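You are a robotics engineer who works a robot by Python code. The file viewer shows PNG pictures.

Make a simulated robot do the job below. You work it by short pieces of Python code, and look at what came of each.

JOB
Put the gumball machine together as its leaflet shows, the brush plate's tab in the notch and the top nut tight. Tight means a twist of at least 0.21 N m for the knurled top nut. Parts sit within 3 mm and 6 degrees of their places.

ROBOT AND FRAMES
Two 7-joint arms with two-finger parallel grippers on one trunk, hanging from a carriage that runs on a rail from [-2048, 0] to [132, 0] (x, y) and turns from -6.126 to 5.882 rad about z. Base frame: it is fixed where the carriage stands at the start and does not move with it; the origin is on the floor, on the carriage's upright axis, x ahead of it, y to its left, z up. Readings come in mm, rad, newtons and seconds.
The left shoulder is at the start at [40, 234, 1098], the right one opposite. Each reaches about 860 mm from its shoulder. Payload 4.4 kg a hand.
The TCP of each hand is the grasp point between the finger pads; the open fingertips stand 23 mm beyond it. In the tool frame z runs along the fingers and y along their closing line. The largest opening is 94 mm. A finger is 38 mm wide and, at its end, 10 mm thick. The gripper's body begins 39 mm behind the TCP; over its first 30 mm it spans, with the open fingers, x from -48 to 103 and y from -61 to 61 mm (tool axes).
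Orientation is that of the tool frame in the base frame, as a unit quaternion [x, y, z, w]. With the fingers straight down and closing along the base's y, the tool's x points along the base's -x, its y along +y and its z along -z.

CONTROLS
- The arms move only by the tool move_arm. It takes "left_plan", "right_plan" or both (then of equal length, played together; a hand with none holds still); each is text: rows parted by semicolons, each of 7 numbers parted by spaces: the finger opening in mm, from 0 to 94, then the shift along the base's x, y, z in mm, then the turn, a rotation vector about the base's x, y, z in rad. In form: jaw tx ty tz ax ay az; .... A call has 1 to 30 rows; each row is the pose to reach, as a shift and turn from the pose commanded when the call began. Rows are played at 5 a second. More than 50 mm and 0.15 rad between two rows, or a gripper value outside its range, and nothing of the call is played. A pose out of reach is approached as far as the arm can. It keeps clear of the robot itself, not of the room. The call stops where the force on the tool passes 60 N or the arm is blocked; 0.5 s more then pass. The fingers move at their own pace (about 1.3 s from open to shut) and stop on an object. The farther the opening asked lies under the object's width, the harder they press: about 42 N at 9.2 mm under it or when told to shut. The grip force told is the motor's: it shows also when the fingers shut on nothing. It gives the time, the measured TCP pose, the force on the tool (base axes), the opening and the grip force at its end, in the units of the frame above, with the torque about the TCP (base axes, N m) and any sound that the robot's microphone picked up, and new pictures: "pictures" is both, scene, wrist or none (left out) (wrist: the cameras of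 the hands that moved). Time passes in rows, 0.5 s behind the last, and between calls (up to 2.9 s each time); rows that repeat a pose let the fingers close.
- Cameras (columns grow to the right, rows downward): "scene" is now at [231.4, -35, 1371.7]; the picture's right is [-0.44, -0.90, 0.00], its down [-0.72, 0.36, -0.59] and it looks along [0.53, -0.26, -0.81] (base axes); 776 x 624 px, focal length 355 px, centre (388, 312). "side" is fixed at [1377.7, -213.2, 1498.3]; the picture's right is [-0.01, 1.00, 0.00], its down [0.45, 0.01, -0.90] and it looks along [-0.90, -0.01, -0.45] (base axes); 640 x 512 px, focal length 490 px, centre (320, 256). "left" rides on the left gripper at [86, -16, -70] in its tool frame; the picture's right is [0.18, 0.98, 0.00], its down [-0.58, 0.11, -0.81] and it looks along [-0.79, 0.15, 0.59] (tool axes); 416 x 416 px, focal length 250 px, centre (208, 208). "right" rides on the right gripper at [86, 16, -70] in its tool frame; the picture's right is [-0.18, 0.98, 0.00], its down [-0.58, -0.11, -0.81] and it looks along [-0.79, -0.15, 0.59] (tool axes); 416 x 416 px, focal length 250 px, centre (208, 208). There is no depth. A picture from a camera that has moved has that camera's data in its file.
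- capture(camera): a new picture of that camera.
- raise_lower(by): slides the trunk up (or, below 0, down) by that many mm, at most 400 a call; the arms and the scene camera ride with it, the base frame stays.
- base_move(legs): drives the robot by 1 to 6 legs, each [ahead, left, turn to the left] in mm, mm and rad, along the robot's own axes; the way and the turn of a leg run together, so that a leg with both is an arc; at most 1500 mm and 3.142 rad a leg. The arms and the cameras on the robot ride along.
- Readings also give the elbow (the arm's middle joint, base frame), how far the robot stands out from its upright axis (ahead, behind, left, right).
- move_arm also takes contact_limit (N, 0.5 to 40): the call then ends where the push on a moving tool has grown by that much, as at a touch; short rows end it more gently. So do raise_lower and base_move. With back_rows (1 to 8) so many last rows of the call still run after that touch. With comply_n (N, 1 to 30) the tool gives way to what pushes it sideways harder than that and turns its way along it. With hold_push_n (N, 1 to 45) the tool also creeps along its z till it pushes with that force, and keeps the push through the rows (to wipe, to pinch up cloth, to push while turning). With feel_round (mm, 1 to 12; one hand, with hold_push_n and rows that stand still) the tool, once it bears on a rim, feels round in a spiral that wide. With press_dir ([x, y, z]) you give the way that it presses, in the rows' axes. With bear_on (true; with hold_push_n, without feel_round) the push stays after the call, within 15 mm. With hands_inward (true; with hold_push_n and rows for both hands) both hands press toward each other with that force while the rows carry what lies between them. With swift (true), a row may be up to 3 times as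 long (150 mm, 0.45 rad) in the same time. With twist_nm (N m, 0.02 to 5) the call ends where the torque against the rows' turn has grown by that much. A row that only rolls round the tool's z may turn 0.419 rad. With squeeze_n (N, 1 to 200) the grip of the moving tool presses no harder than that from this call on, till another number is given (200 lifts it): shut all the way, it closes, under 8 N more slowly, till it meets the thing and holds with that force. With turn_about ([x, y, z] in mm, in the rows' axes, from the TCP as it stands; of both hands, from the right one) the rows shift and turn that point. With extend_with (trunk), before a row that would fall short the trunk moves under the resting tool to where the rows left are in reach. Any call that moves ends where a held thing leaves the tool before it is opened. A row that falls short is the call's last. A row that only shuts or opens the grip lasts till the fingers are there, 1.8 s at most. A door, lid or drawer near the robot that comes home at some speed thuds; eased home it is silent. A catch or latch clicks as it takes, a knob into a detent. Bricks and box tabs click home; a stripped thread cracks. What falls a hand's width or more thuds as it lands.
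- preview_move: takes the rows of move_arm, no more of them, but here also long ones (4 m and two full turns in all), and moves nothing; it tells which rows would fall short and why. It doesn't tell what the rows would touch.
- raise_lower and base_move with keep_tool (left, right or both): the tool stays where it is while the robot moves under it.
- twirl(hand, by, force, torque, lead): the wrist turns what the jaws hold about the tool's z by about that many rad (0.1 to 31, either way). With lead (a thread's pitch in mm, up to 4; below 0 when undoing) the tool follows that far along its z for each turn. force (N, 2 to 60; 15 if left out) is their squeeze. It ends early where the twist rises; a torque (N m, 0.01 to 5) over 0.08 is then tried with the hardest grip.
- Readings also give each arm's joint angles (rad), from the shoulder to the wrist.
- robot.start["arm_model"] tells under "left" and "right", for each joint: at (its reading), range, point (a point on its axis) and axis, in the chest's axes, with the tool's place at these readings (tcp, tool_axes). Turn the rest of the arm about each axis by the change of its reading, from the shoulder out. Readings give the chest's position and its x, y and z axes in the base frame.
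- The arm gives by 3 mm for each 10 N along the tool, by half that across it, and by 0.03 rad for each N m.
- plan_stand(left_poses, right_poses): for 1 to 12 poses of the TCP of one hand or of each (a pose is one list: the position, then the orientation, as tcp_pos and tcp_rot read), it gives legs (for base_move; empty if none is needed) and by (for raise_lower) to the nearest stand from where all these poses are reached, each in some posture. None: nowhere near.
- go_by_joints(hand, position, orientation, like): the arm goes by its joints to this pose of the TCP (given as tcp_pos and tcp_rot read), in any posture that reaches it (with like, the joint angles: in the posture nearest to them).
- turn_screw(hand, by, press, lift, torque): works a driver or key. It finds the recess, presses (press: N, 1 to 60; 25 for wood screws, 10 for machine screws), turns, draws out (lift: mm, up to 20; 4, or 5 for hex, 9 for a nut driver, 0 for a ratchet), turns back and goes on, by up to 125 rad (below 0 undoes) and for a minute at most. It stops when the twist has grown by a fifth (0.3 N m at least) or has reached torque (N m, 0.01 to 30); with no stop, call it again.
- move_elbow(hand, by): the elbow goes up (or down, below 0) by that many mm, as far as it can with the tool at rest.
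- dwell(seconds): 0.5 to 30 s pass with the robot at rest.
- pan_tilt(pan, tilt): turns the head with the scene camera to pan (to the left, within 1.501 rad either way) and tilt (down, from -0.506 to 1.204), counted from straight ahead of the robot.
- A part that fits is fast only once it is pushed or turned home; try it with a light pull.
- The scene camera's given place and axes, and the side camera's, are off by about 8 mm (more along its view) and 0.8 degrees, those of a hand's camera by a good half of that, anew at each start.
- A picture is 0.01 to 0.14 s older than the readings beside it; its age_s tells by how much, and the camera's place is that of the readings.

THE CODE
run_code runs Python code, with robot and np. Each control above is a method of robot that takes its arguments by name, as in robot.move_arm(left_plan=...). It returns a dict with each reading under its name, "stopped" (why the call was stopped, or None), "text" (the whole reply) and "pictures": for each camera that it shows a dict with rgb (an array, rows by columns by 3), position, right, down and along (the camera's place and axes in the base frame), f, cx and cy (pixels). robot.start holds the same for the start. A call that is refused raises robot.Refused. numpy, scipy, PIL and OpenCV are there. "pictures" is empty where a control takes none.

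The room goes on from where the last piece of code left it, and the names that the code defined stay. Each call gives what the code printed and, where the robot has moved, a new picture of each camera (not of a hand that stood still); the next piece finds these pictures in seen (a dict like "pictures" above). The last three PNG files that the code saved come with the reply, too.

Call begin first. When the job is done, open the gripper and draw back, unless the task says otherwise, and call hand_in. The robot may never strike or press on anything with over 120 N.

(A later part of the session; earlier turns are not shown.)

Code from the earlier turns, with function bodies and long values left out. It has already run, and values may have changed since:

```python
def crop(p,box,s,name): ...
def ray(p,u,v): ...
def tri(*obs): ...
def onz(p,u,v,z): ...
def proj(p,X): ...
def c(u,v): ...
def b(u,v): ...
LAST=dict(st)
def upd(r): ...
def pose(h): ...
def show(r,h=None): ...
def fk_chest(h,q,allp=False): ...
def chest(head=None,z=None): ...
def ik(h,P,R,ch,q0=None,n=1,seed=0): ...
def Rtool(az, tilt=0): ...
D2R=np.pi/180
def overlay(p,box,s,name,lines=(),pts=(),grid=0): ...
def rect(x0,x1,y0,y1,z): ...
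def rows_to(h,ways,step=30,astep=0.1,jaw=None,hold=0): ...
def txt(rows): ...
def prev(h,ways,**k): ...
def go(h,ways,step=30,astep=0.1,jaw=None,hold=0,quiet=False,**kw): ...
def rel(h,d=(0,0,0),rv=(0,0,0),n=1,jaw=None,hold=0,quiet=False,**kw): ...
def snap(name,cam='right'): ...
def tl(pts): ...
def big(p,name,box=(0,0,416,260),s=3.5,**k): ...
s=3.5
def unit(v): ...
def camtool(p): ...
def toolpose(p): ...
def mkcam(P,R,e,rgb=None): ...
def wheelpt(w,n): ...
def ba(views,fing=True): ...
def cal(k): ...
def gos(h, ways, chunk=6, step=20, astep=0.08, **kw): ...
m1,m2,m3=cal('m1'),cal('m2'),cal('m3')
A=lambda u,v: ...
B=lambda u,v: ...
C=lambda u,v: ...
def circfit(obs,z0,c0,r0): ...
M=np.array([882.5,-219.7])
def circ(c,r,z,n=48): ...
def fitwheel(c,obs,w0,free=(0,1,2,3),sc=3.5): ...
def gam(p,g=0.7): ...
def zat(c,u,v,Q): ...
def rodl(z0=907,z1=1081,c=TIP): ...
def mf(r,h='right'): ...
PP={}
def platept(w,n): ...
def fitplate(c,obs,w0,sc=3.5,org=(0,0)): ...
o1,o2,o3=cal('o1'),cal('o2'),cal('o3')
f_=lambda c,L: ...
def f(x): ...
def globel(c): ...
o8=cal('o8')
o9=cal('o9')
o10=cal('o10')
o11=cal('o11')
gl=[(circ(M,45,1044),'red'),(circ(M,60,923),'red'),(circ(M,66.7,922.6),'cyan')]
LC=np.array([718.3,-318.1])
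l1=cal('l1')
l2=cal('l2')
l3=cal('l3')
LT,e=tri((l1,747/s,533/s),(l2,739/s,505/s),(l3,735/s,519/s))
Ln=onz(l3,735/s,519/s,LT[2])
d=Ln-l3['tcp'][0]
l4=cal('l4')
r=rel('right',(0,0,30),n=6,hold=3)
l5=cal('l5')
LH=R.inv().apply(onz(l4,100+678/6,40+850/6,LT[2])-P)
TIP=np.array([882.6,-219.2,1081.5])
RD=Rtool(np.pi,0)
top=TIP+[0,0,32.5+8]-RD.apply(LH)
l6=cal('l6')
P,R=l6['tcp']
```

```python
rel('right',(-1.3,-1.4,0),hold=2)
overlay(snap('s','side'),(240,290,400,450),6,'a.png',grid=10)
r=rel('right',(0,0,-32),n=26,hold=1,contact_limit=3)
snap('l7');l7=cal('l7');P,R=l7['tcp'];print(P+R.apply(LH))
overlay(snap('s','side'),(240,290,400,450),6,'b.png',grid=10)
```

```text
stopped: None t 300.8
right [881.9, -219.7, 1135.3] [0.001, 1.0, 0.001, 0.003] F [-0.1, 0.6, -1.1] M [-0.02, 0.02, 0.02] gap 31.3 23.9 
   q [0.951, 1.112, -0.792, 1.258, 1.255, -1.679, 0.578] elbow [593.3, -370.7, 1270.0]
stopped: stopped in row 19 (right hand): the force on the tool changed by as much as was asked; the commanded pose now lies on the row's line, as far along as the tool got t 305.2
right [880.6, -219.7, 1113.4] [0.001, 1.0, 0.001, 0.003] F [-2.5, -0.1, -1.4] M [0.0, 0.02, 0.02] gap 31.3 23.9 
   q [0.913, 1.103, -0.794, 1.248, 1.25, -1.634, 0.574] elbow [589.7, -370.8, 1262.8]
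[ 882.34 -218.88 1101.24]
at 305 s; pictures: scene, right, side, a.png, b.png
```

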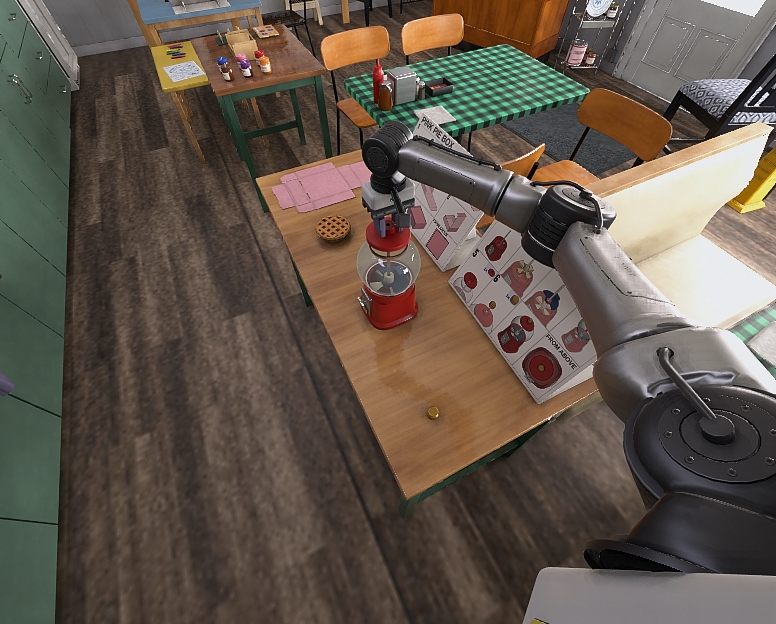

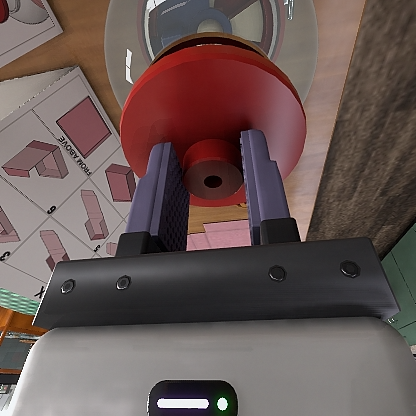

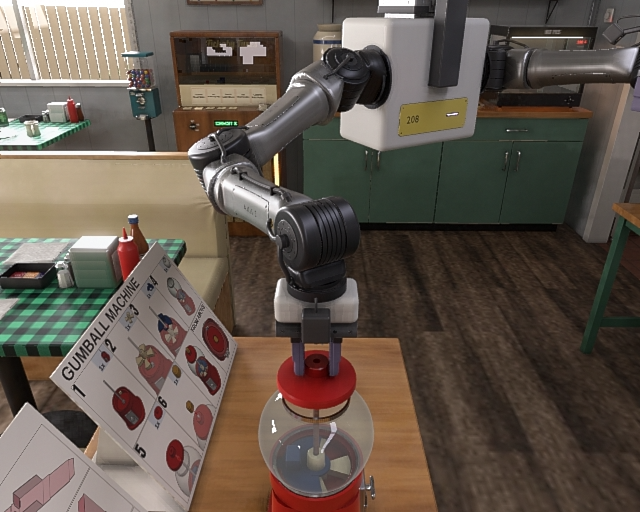

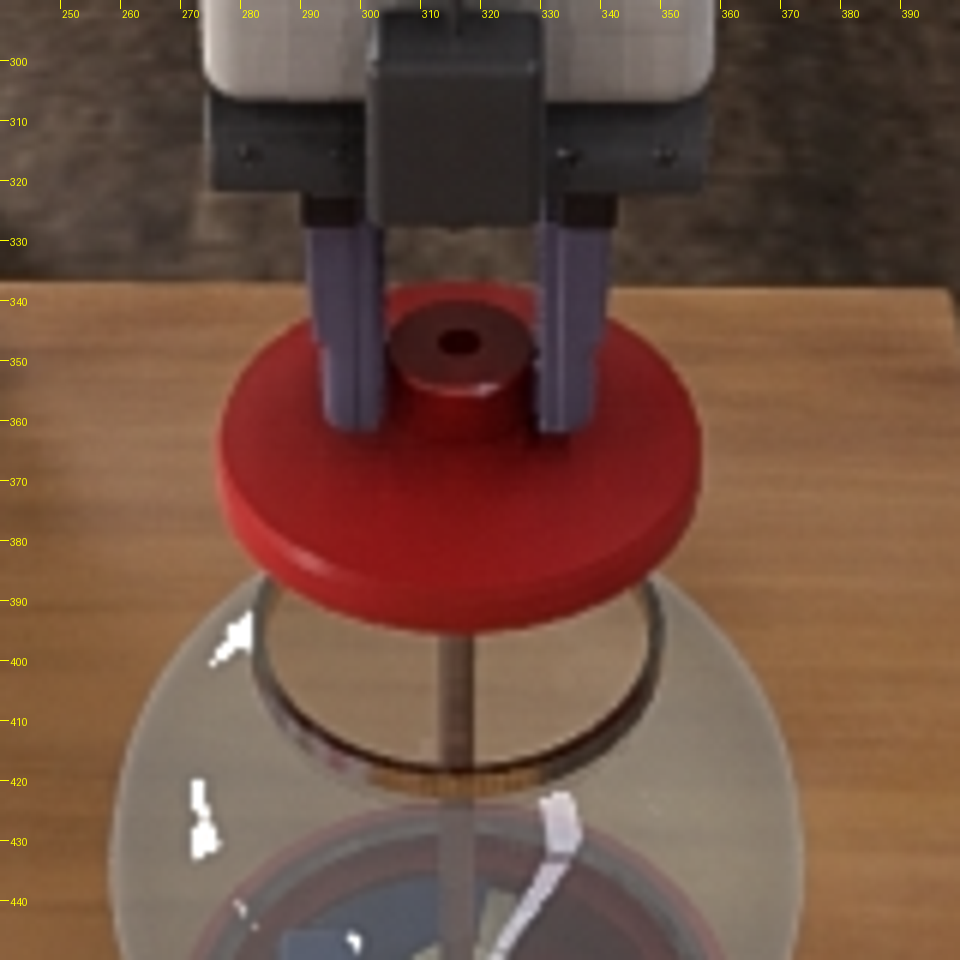

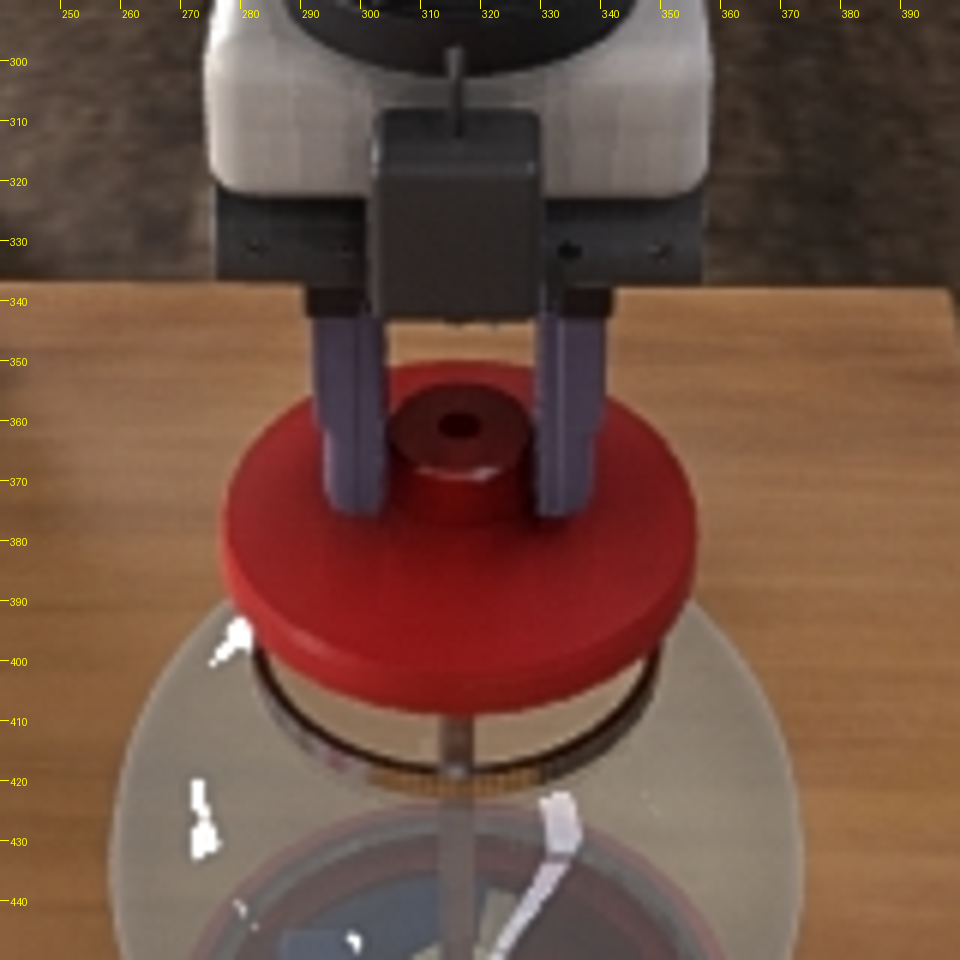

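```python
r=rel('right',(-0.6,-0.3,0),hold=5,quiet=True);F=mf(r);print(F)
for i in range(8):
    c_=np.clip(F[:2]*0.2,-0.6,0.6)
    r=rel('right',(c_[0],c_[1],-6),n=6,hold=4,contact_limit=4,quiet=True)
    if r['stopped']: print(r['stopped']);r2=upd(robot.dwell(seconds=0.8));F=mf(r2)
    else: F=mf(r)
    print(r['right_tcp_pos'],F,r['right_moment'])
    if r['stopped'] and pose('right')[0][2]<1093: break
snap('l8');l8=cal('l8');P,R=l8['tcp'];print(P+R.apply(LH))
big(gam(l8),'a.png')
overlay(snap('s','side'),(240,320,400,480),6,'b.png',grid=10)
```

```text
[-0.4   0.02 -1.63]
[881.9, -220.8, 1109.1] [-0.3   0.23 -1.68] [-0.01, 0.03, 0.02]
[881.1, -221.2, 1100.5] [ 0.    0.04 -1.55] [0.0, 0.01, 0.01]
[880.3, -219.0, 1094.6] [-0.95 -0.61 -1.61] [0.0, 0.02, 0.03]
[880.5, -219.7, 1088.6] [-0.26  0.06 -1.65] [0.0, -0.01, 0.0]
[879.3, -219.8, 1083.2] [ 0.12  0.07 -1.67] [0.02, -0.01, 0.01]
stopped in row 4 (right hand): the force on the tool changed by as much as was asked; the commanded pose now lies on the row's line, as far along as the tool got
[879.2, -220.3, 1082.8] [-1.18  0.45 -0.8 ] [-0.01, 0.0, -0.01]
[ 882.5  -219.35 1069.55]
at 320 s; pictures: scene, right, side, a.png, b.png
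```

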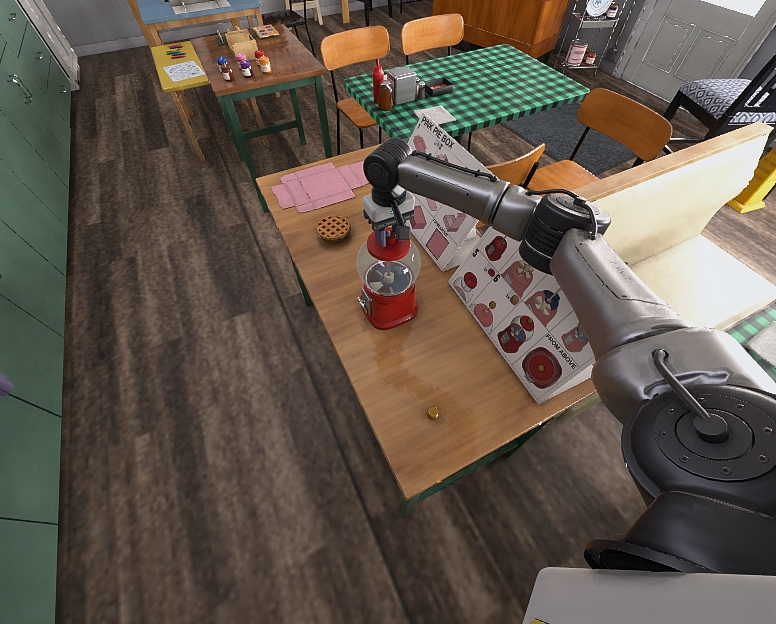

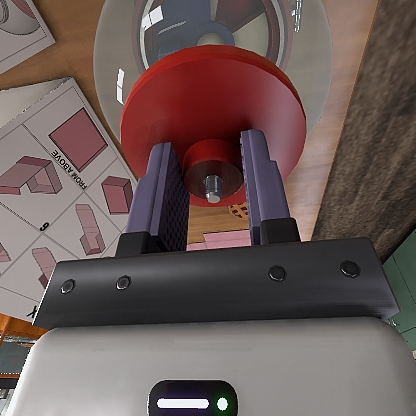

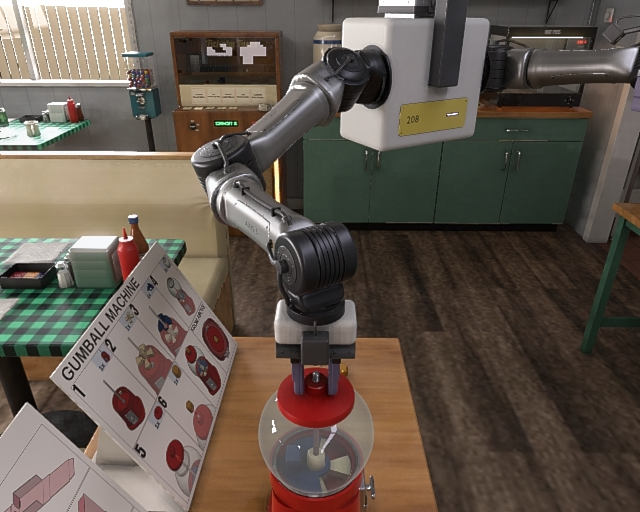

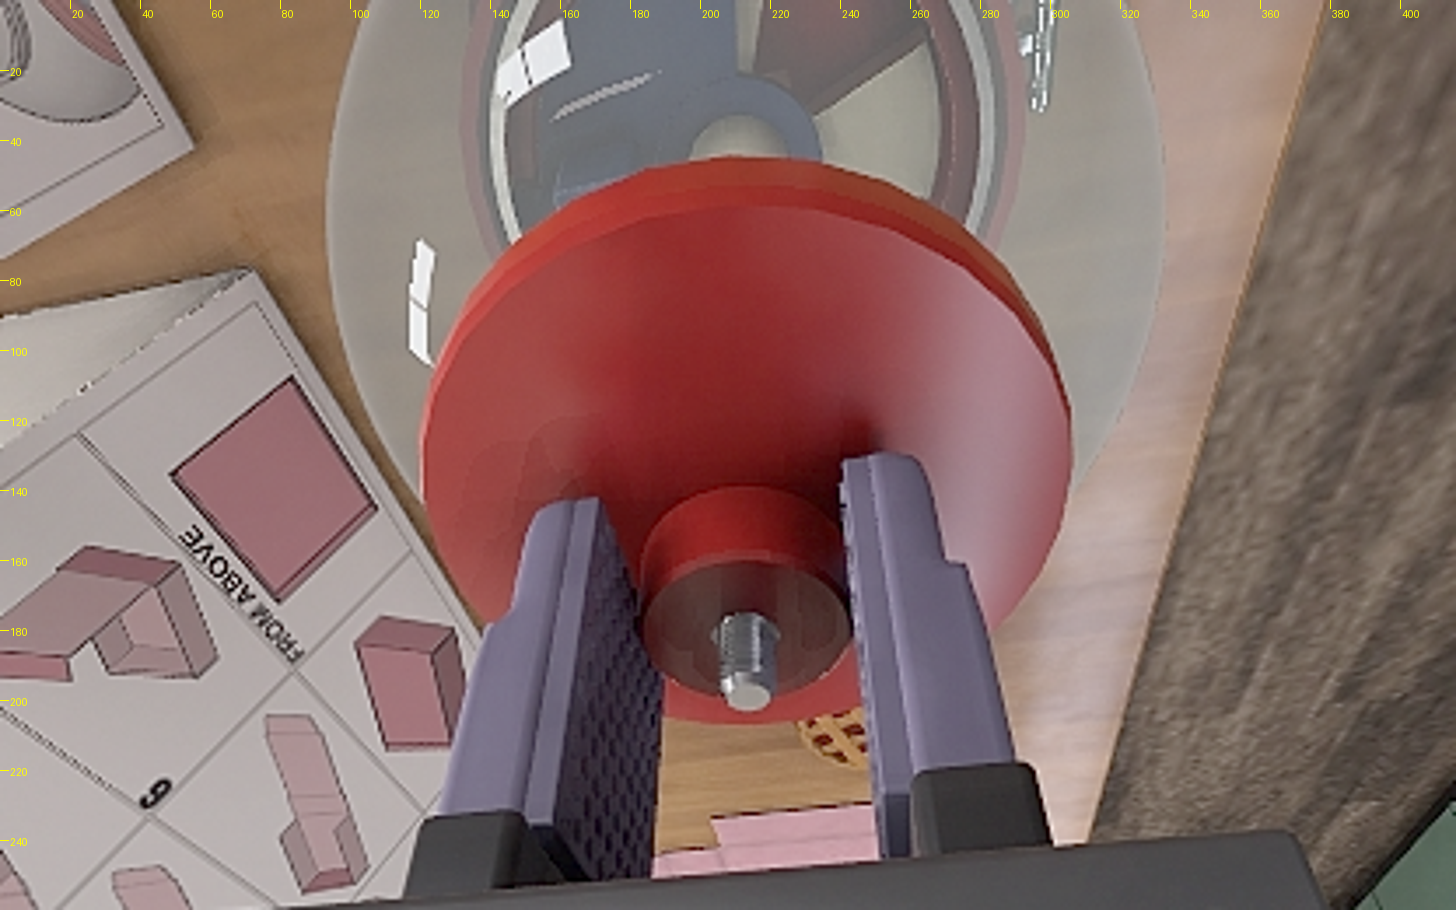

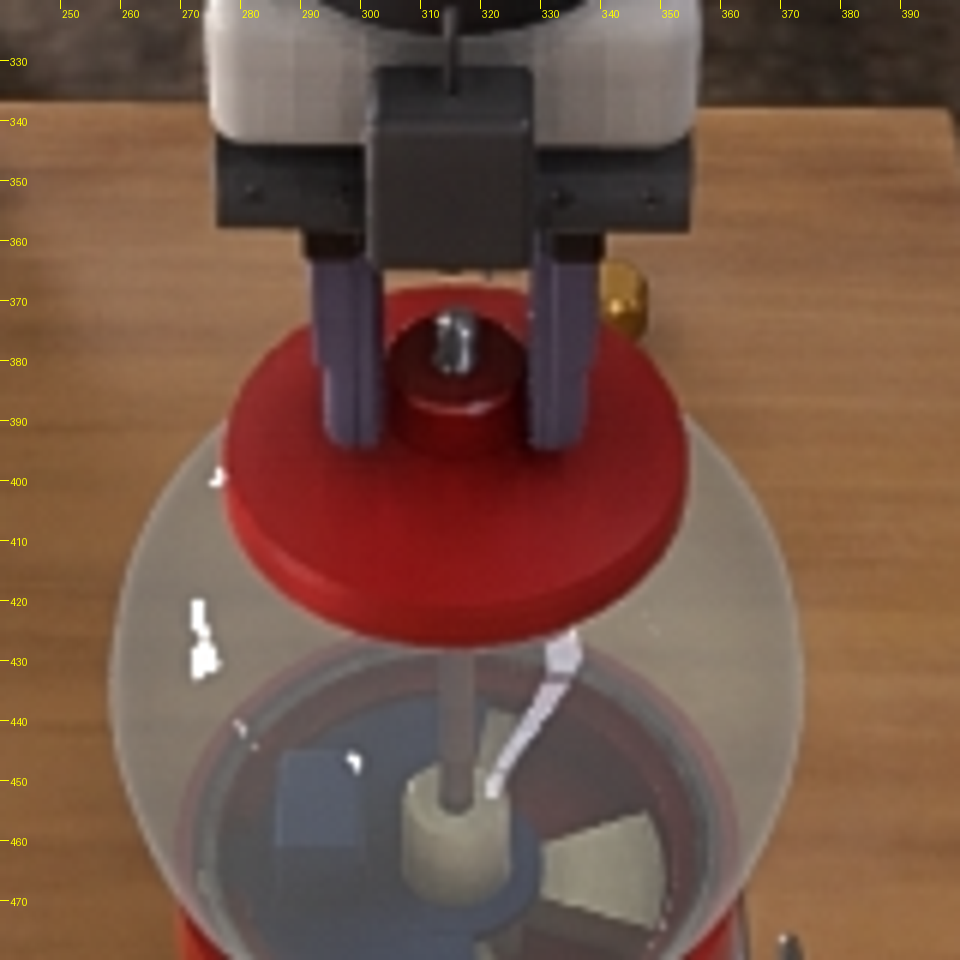

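```python
rel('right',(0,0,-0.5),hold=2)
rel('right',jaw=50,hold=4)
rel('right',(0,0,50),n=10,contact_limit=4)
gos('right',[((790,-219,1135),RD),((765,-219,1090),Rtool(np.pi,35*D2R))],jaw=94)
snap('l9');l9=cal('l9')
big(gam(l9,0.8),'a.png',lines=[(circ(M,49.5,1037.5),'lime')])
overlay(snap('s','side'),(240,340,400,512),6,'b.png',grid=10)
```

```text
stopped: None t 320.2
right [881.3, -220.2, 1081.8] [0.002, 1.0, 0.001, 0.001] F [-0.8, 0.4, 0.0] M [0.06, 0.03, 0.03] gap 31.3 24.4 
   q [0.866, 1.086, -0.796, 1.216, 1.239, -1.578, 0.56] elbow [589.3, -368.7, 1252.0]
stopped: None t 322.0
right [881.2, -219.3, 1082.1] [0.002, 1.0, 0.001, 0.001] F [-0.2, 0.0, -0.6] M [-0.01, -0.01, -0.03] gap 49.6 0.0 
   q [0.866, 1.084, -0.796, 1.216, 1.239, -1.578, 0.56] elbow [589.3, -368.7, 1252.0]
stopped: None t 324.5
right [881.3, -220.2, 1133.5] [0.002, 1.0, 0.002, 0.001] F [-0.9, -0.4, -0.2] M [0.04, -0.01, -0.03] gap 49.6 0.0 
   q [0.932, 1.11, -0.771, 1.262, 1.25, -1.681, 0.578] elbow [588.9, -372.3, 1268.3]
stopped: None t 328.4
right [764.3, -220.1, 1092.5] [0.0, 0.953, 0.0, 0.303] F [0.6, -0.2, 0.7] M [0.05, -0.02, 0.0] gap 93.8 0.1 
   q [0.436, 1.536, -0.838, 2.068, 0.7, -1.03, 1.384] elbow [507.3, -479.2, 1337.7]
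at 328 s; pictures: scene, right, side, a.png, b.png
```

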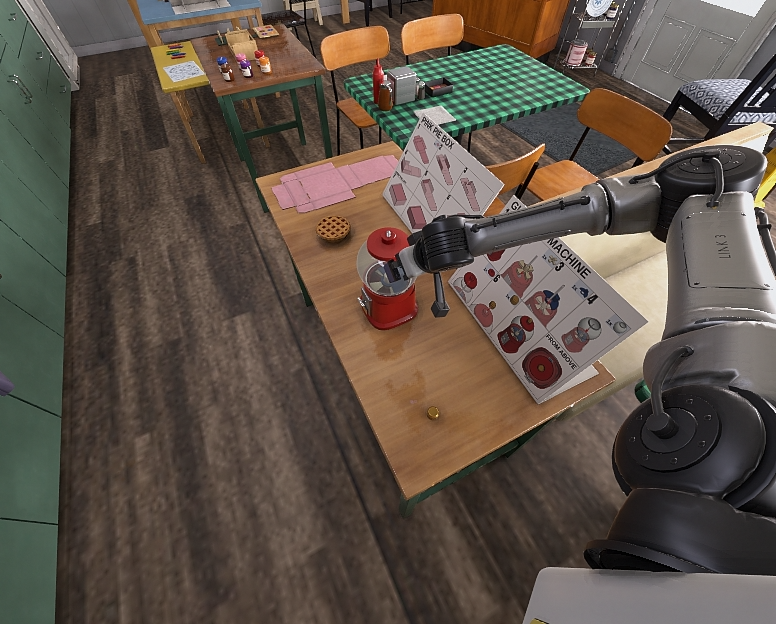

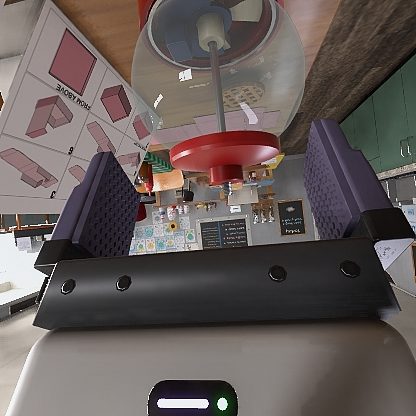

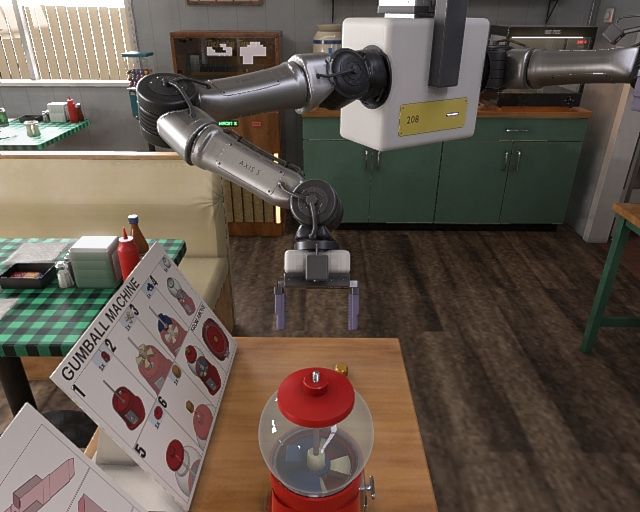

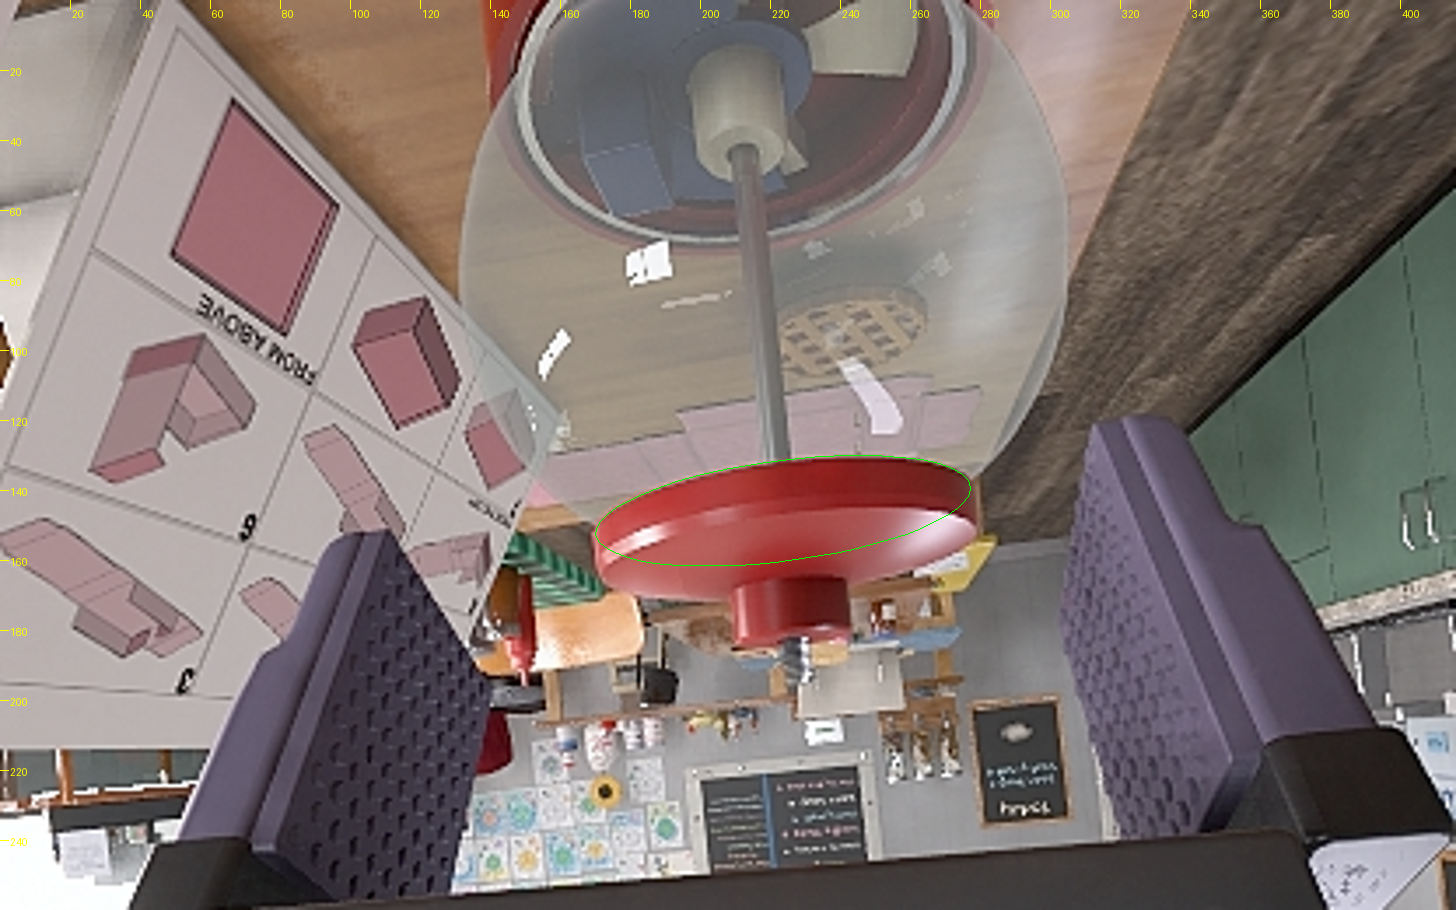

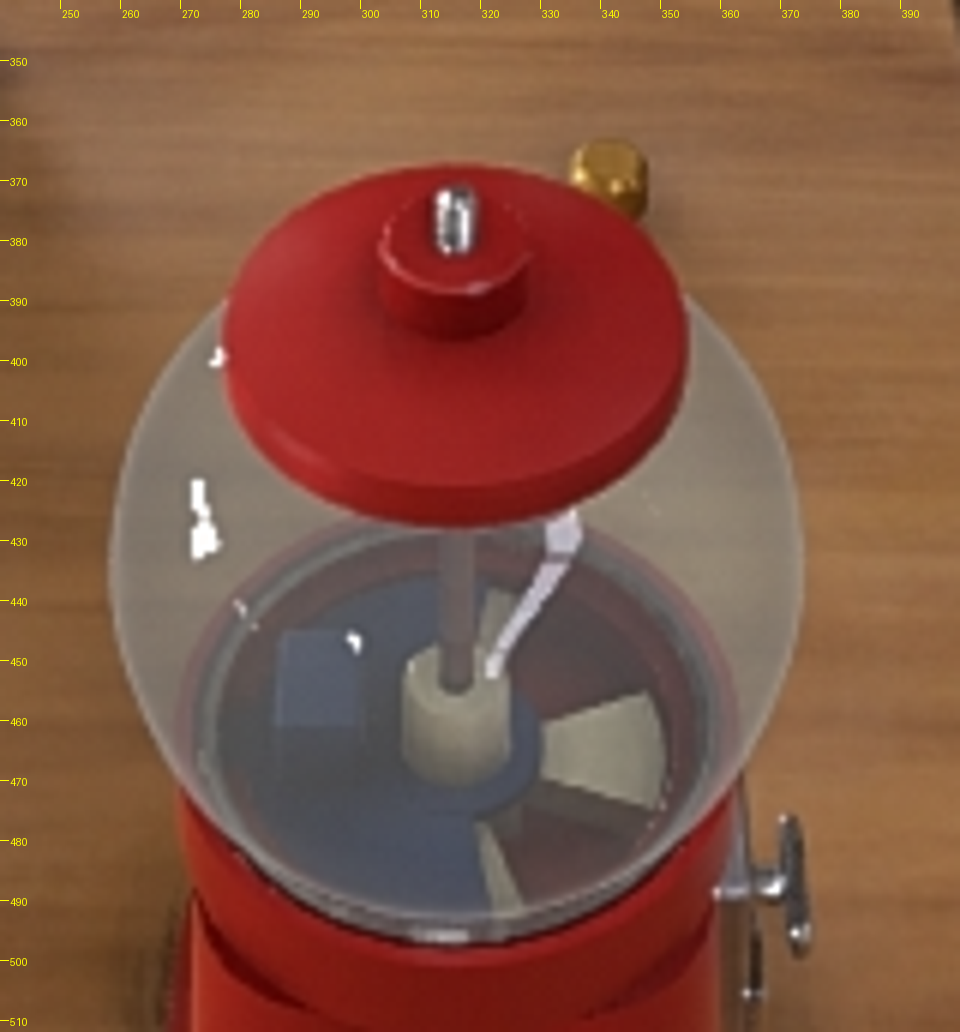

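```python
NC=PP['nut'][:2].copy()
gos('right',[((700,-200,1080),RD),((560,-172,950),None),(np.r_[NC,880],None)],jaw=44)
go('right',(np.r_[NC,850],RD),step=8,hold=2)
snap('n1');n1=cal('n1');overlay(gam(n1),(140,90,290,220),7,'a.png',grid=10,lines=[(circ(NC,10.5,817.2),'lime'),(circ(NC,13.5,800),'cyan')])
for i in range(2): rel('right',rv=(0,0,np.pi/4),n=8,hold=1,quiet=True)
show(LAST,'right')
snap('n2');n2=cal('n2');overlay(gam(n2),(140,90,290,220),7,'b.png',grid=10,lines=[(circ(NC,10.5,817.2),'lime'),(circ(NC,13.5,800),'cyan')])
```

```text
stopped: None t 335.6
right [551.5, -170.1, 880.6] [-0.003, 1.0, 0.0, -0.002] F [-0.5, 0.8, -1.2] M [0.0, -0.01, 0.0] gap 43.8 0.1 
   q [0.215, 1.213, -1.07, 2.049, 0.791, -1.089, 1.461] elbow [501.2, -446.9, 1212.1]
stopped: None t 336.9
right [552.1, -171.3, 849.3] [-0.004, 1.0, 0.0, -0.001] F [0.3, -0.7, -0.4] M [-0.01, 0.01, -0.01] gap 43.8 0.1 
   q [0.197, 1.159, -1.082, 1.958, 0.761, -1.044, 1.435] elbow [497.0, -435.5, 1194.2]
stopped: None t 340.9
right [553.5, -171.1, 849.3] [0.708, -0.707, 0.0, 0.001] F [0.4, 0.5, -0.7] M [0.01, -0.01, 0.02] gap 43.8 0.2 
   q [0.422, 1.196, -1.361, 1.969, 0.771, -0.981, -0.042] elbow [522.3, -427.9, 1213.4]
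at 341 s; pictures: scene, right, side, a.png, b.png
```

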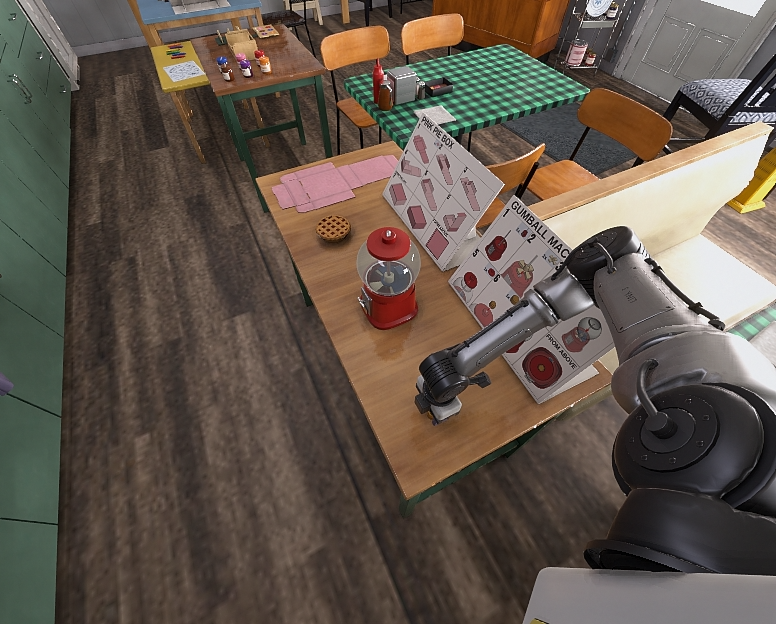

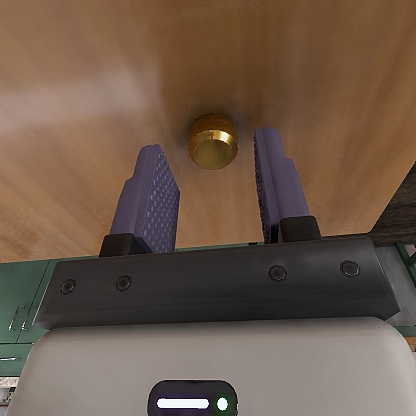

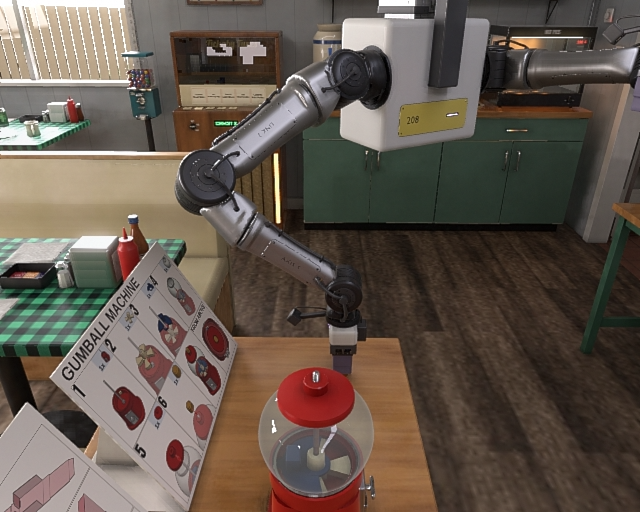

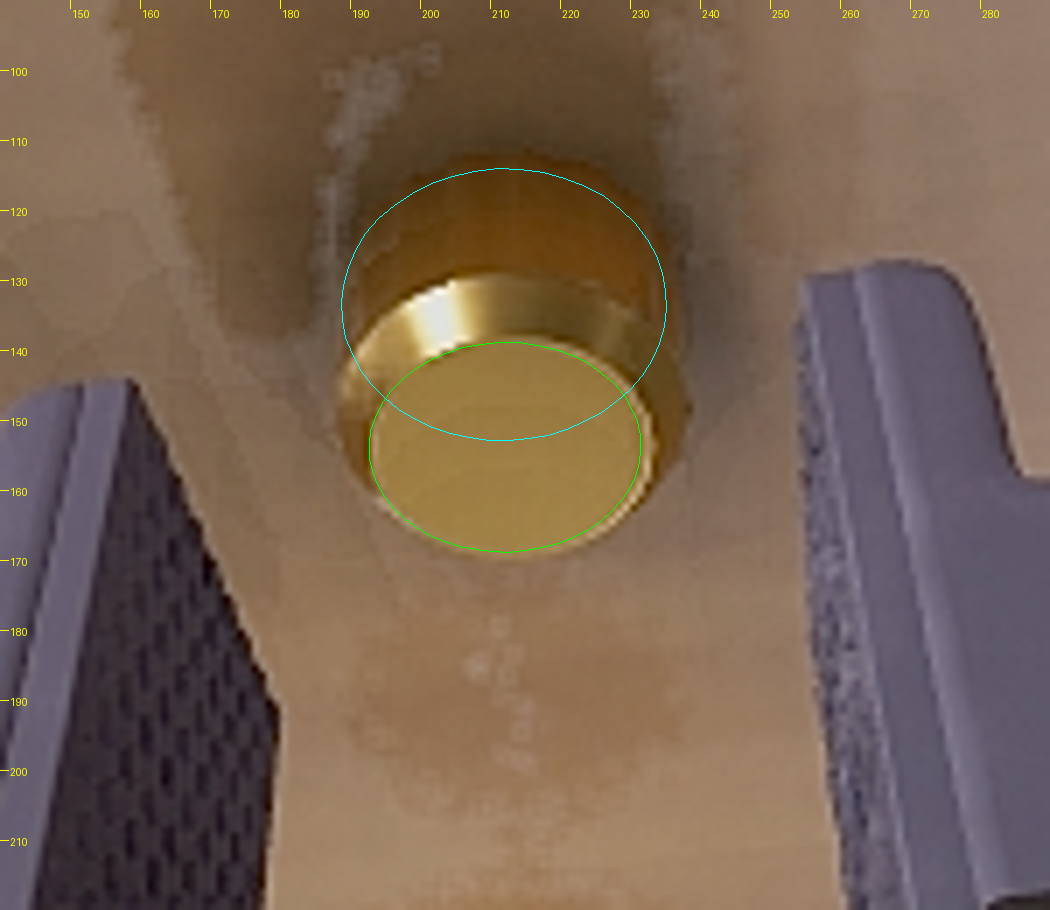

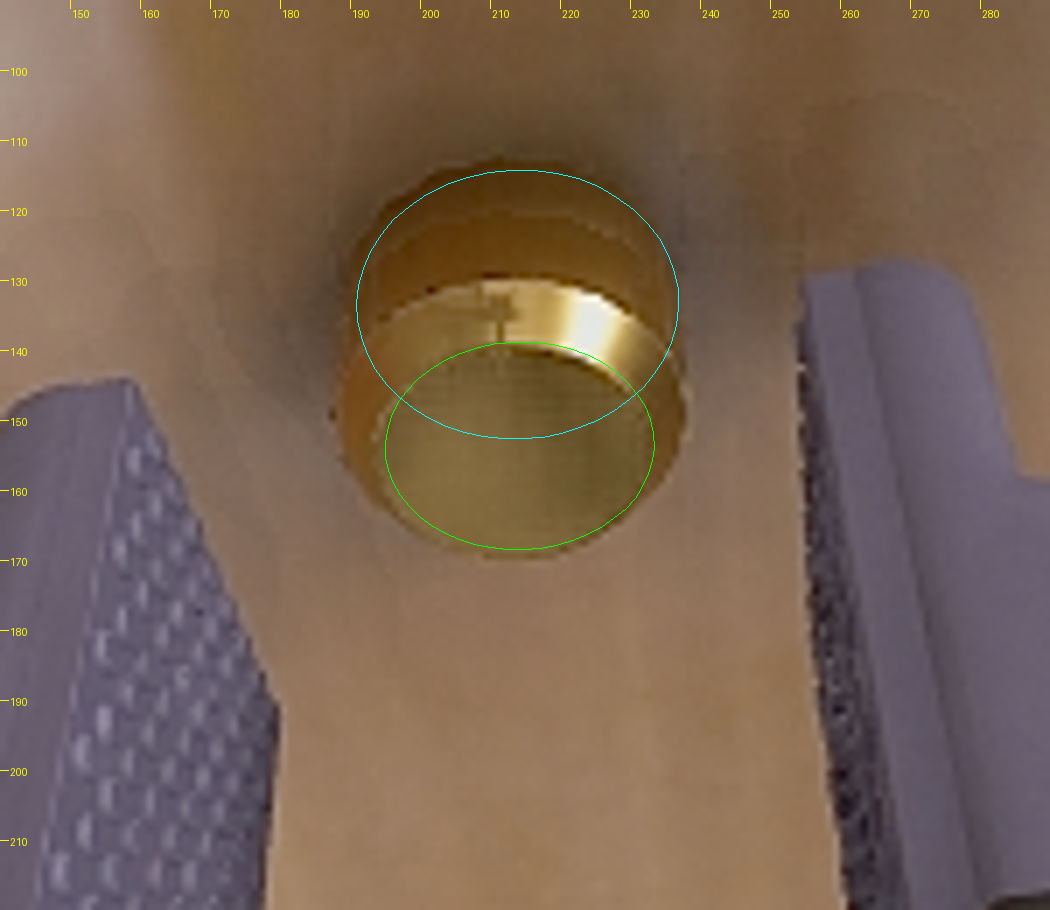

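```python
NT,e=tri((n1,140+512/7,90+447/7),(n2,140+510/7,90+450/7));print(NT,e,n1['tcp'][0],n2['tcp'][0])
r=rel('right',(0,0,826.5-n2['tcp'][0][2]),n=8,hold=1,contact_limit=3)
r=rel('right',jaw=0,hold=7,squeeze_n=25)
snap('n3');n3=cal('n3')
r=rel('right',(0,0,30),n=6,hold=3);print(mf(r))
snap('n4');n4=cal('n4')
overlay(gam(n3,0.6),(140,100,290,230),7,'a.png',grid=10,lines=[(circ(n3['tcp'][0],10.8,NT[2]),'lime'),(circ(n3['tcp'][0],14,799.5),'cyan')])
overlay(gam(n4,0.6),(140,100,290,230),7,'b.png',grid=10)
```

```text
[ 553.2  -169.45  815.92] [0.2, 0.2] [ 552.73 -170.15  848.36] [ 553.6  -170.8   849.48]
stopped: None t 342.8
right [553.2, -170.7, 826.1] [-0.707, 0.708, 0.001, 0.0] F [-0.4, -0.8, -0.3] M [-0.01, -0.01, 0.01] gap 43.8 0.0 
   q [0.403, 1.15, -1.368, 1.895, 0.754, -0.946, -0.051] elbow [517.9, -420.6, 1197.1]
stopped: None t 345.6
right [553.1, -170.8, 826.1] [0.707, -0.707, 0.0, 0.001] F [0.7, 0.2, 0.7] M [0.0, 0.0, -0.02] gap 27.2 23.2 
   q [0.403, 1.15, -1.37, 1.895, 0.754, -0.946, -0.049] elbow [517.9, -420.6, 1197.1]
stopped: None t 347.5
right [552.4, -172.3, 855.4] [0.707, -0.707, -0.002, 0.001] F [-0.2, 0.6, -0.8] M [0.0, 0.0, 0.01] gap 27.2 23.4 
   q [0.422, 1.206, -1.351, 1.988, 0.778, -0.993, -0.04] elbow [518.6, -431.6, 1215.9]
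[-0.45  0.01 -0.52]
at 348 s; pictures: scene, right, side, a.png, b.png
```

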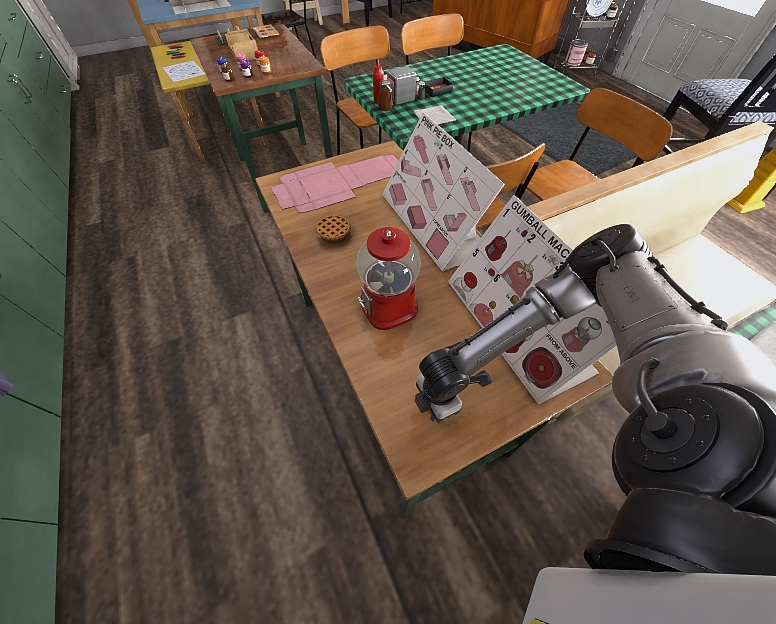

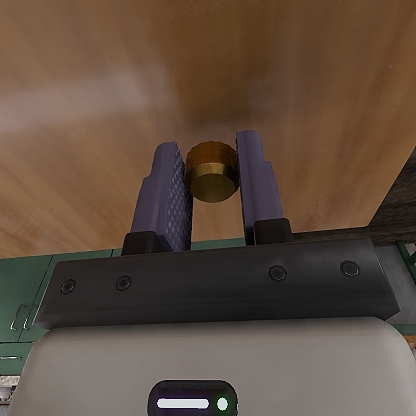

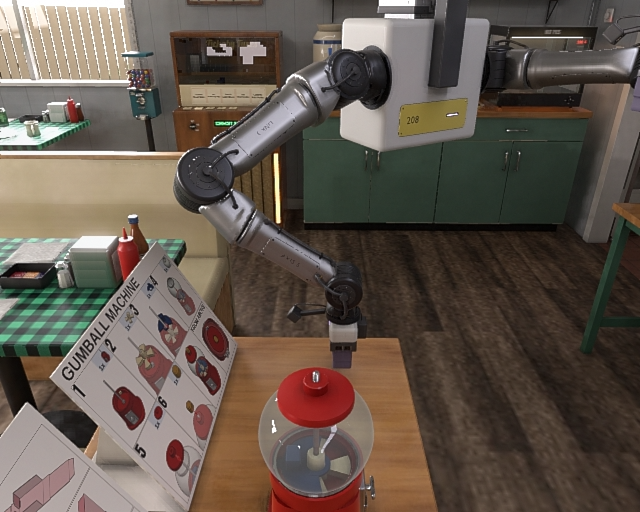

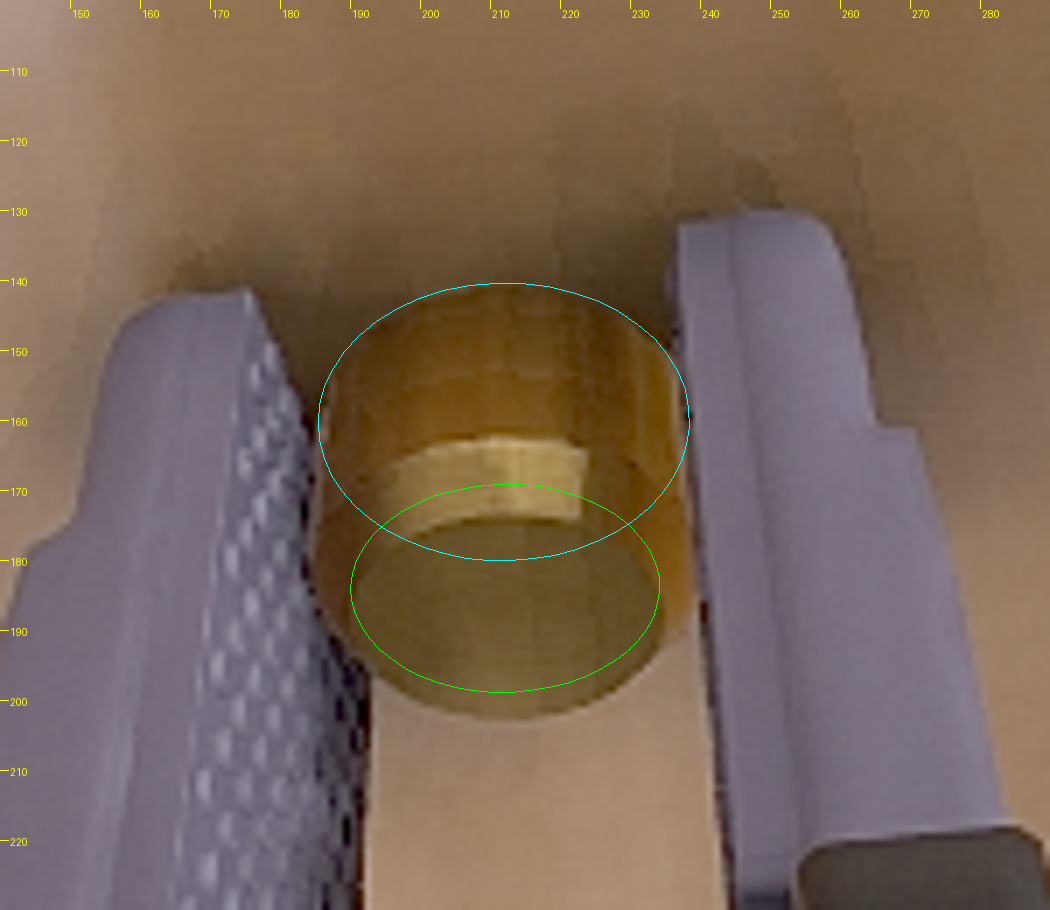

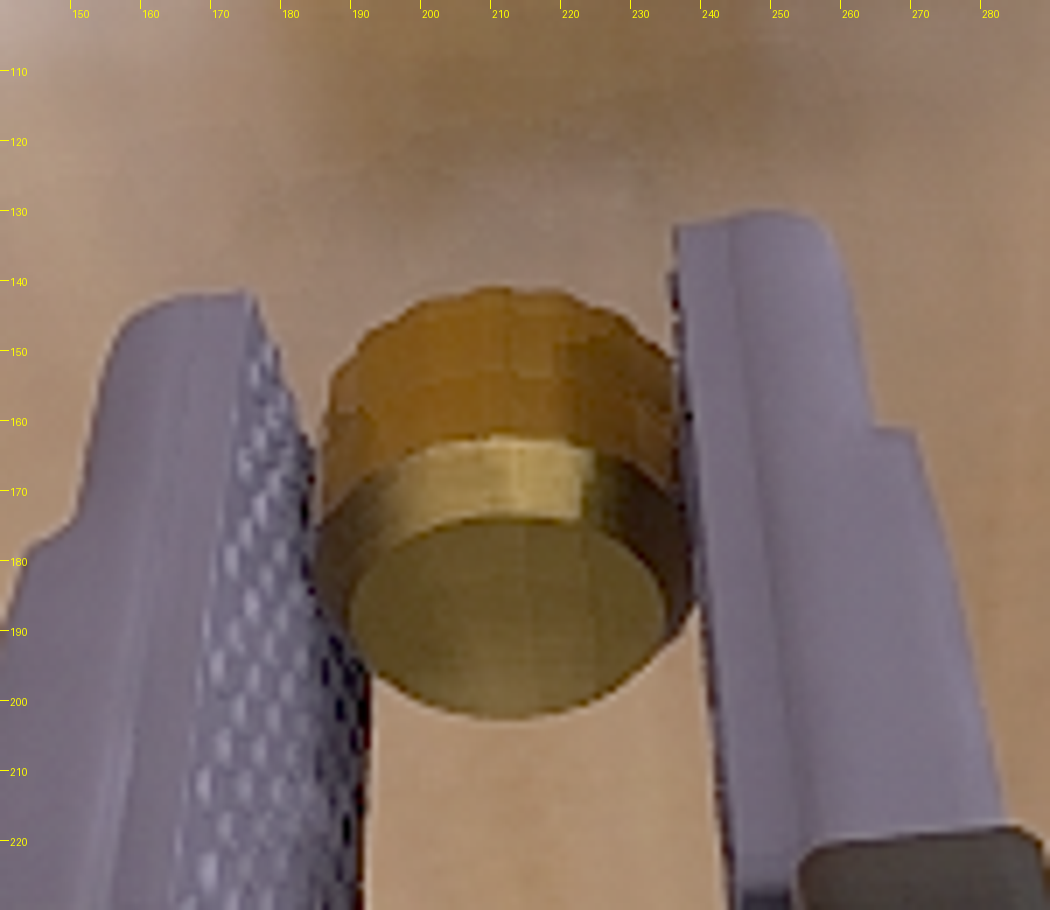

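```python
RN=Rtool(1.5*np.pi,0);TIP=np.array([882.4,-219.3,1081.5])
gos('right',[((600,-180,950),RN),((740,-200,1160),None),(TIP+[0,0,80],None)],step=18,chunk=8)
go('right',(TIP+[0,0,52],RN),step=6,hold=2,contact_limit=3)
def axis(c): 
    P,R=c['tcp'];return [([P+R.apply([0,0,z]) for z in (26,70)],'red'),([P+R.apply(v) for v in circ((0,0),4,P[2]-1081.5)],'red'),([P+R.apply(v) for v in circ((0,0),15.6,P[2]-1070)],'cyan')]
snap('n5');n5=cal('n5');overlay(gam(n5,0.7),(150,70,280,210),7,'a.png',grid=10,lines=axis(n5))
overlay(snap('s','side'),(270,320,370,420),9,'c.png',grid=10)
for i in range(2): rel('right',rv=(0,0,-np.pi/4),n=8,hold=1,quiet=True)
snap('n6');n6=cal('n6');overlay(gam(n6,0.7),(150,70,280,210),7,'b.png',grid=10,lines=axis(n6))
print(n5['tcp'][0],n6['tcp'][0]);show(LAST,'right')
```

```text
stopped: None t 355.1
right [883.3, -220.2, 1161.2] [0.707, -0.707, 0.002, -0.004] F [-0.3, 0.1, -0.7] M [-0.01, -0.01, 0.0] gap 27.2 23.3 
   q [1.121, 1.159, -0.995, 1.265, 1.353, -1.66, -0.977] elbow [597.1, -376.1, 1297.3]
stopped: None t 356.7
right [883.2, -218.1, 1134.8] [0.707, -0.707, -0.001, 0.003] F [0.2, -0.5, -1.5] M [0.02, -0.01, 0.0] gap 27.2 23.6 
   q [1.077, 1.143, -1.004, 1.246, 1.347, -1.618, -0.983] elbow [593.9, -372.2, 1289.5]
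[ 883.48 -217.64 1134.42] [ 882.6  -218.41 1134.13]
stopped: None t 360.7
right [882.2, -219.1, 1134.1] [-0.002, 1.0, 0.002, -0.002] F [0.5, 0.1, -1.4] M [0.03, 0.04, 0.03] gap 27.2 24.0 
   q [1.004, 1.127, -0.892, 1.248, 1.306, -1.644, 0.576] elbow [594.7, -370.8, 1283.6]
at 361 s; pictures: scene, right, side, a.png, c.png, b.png
```

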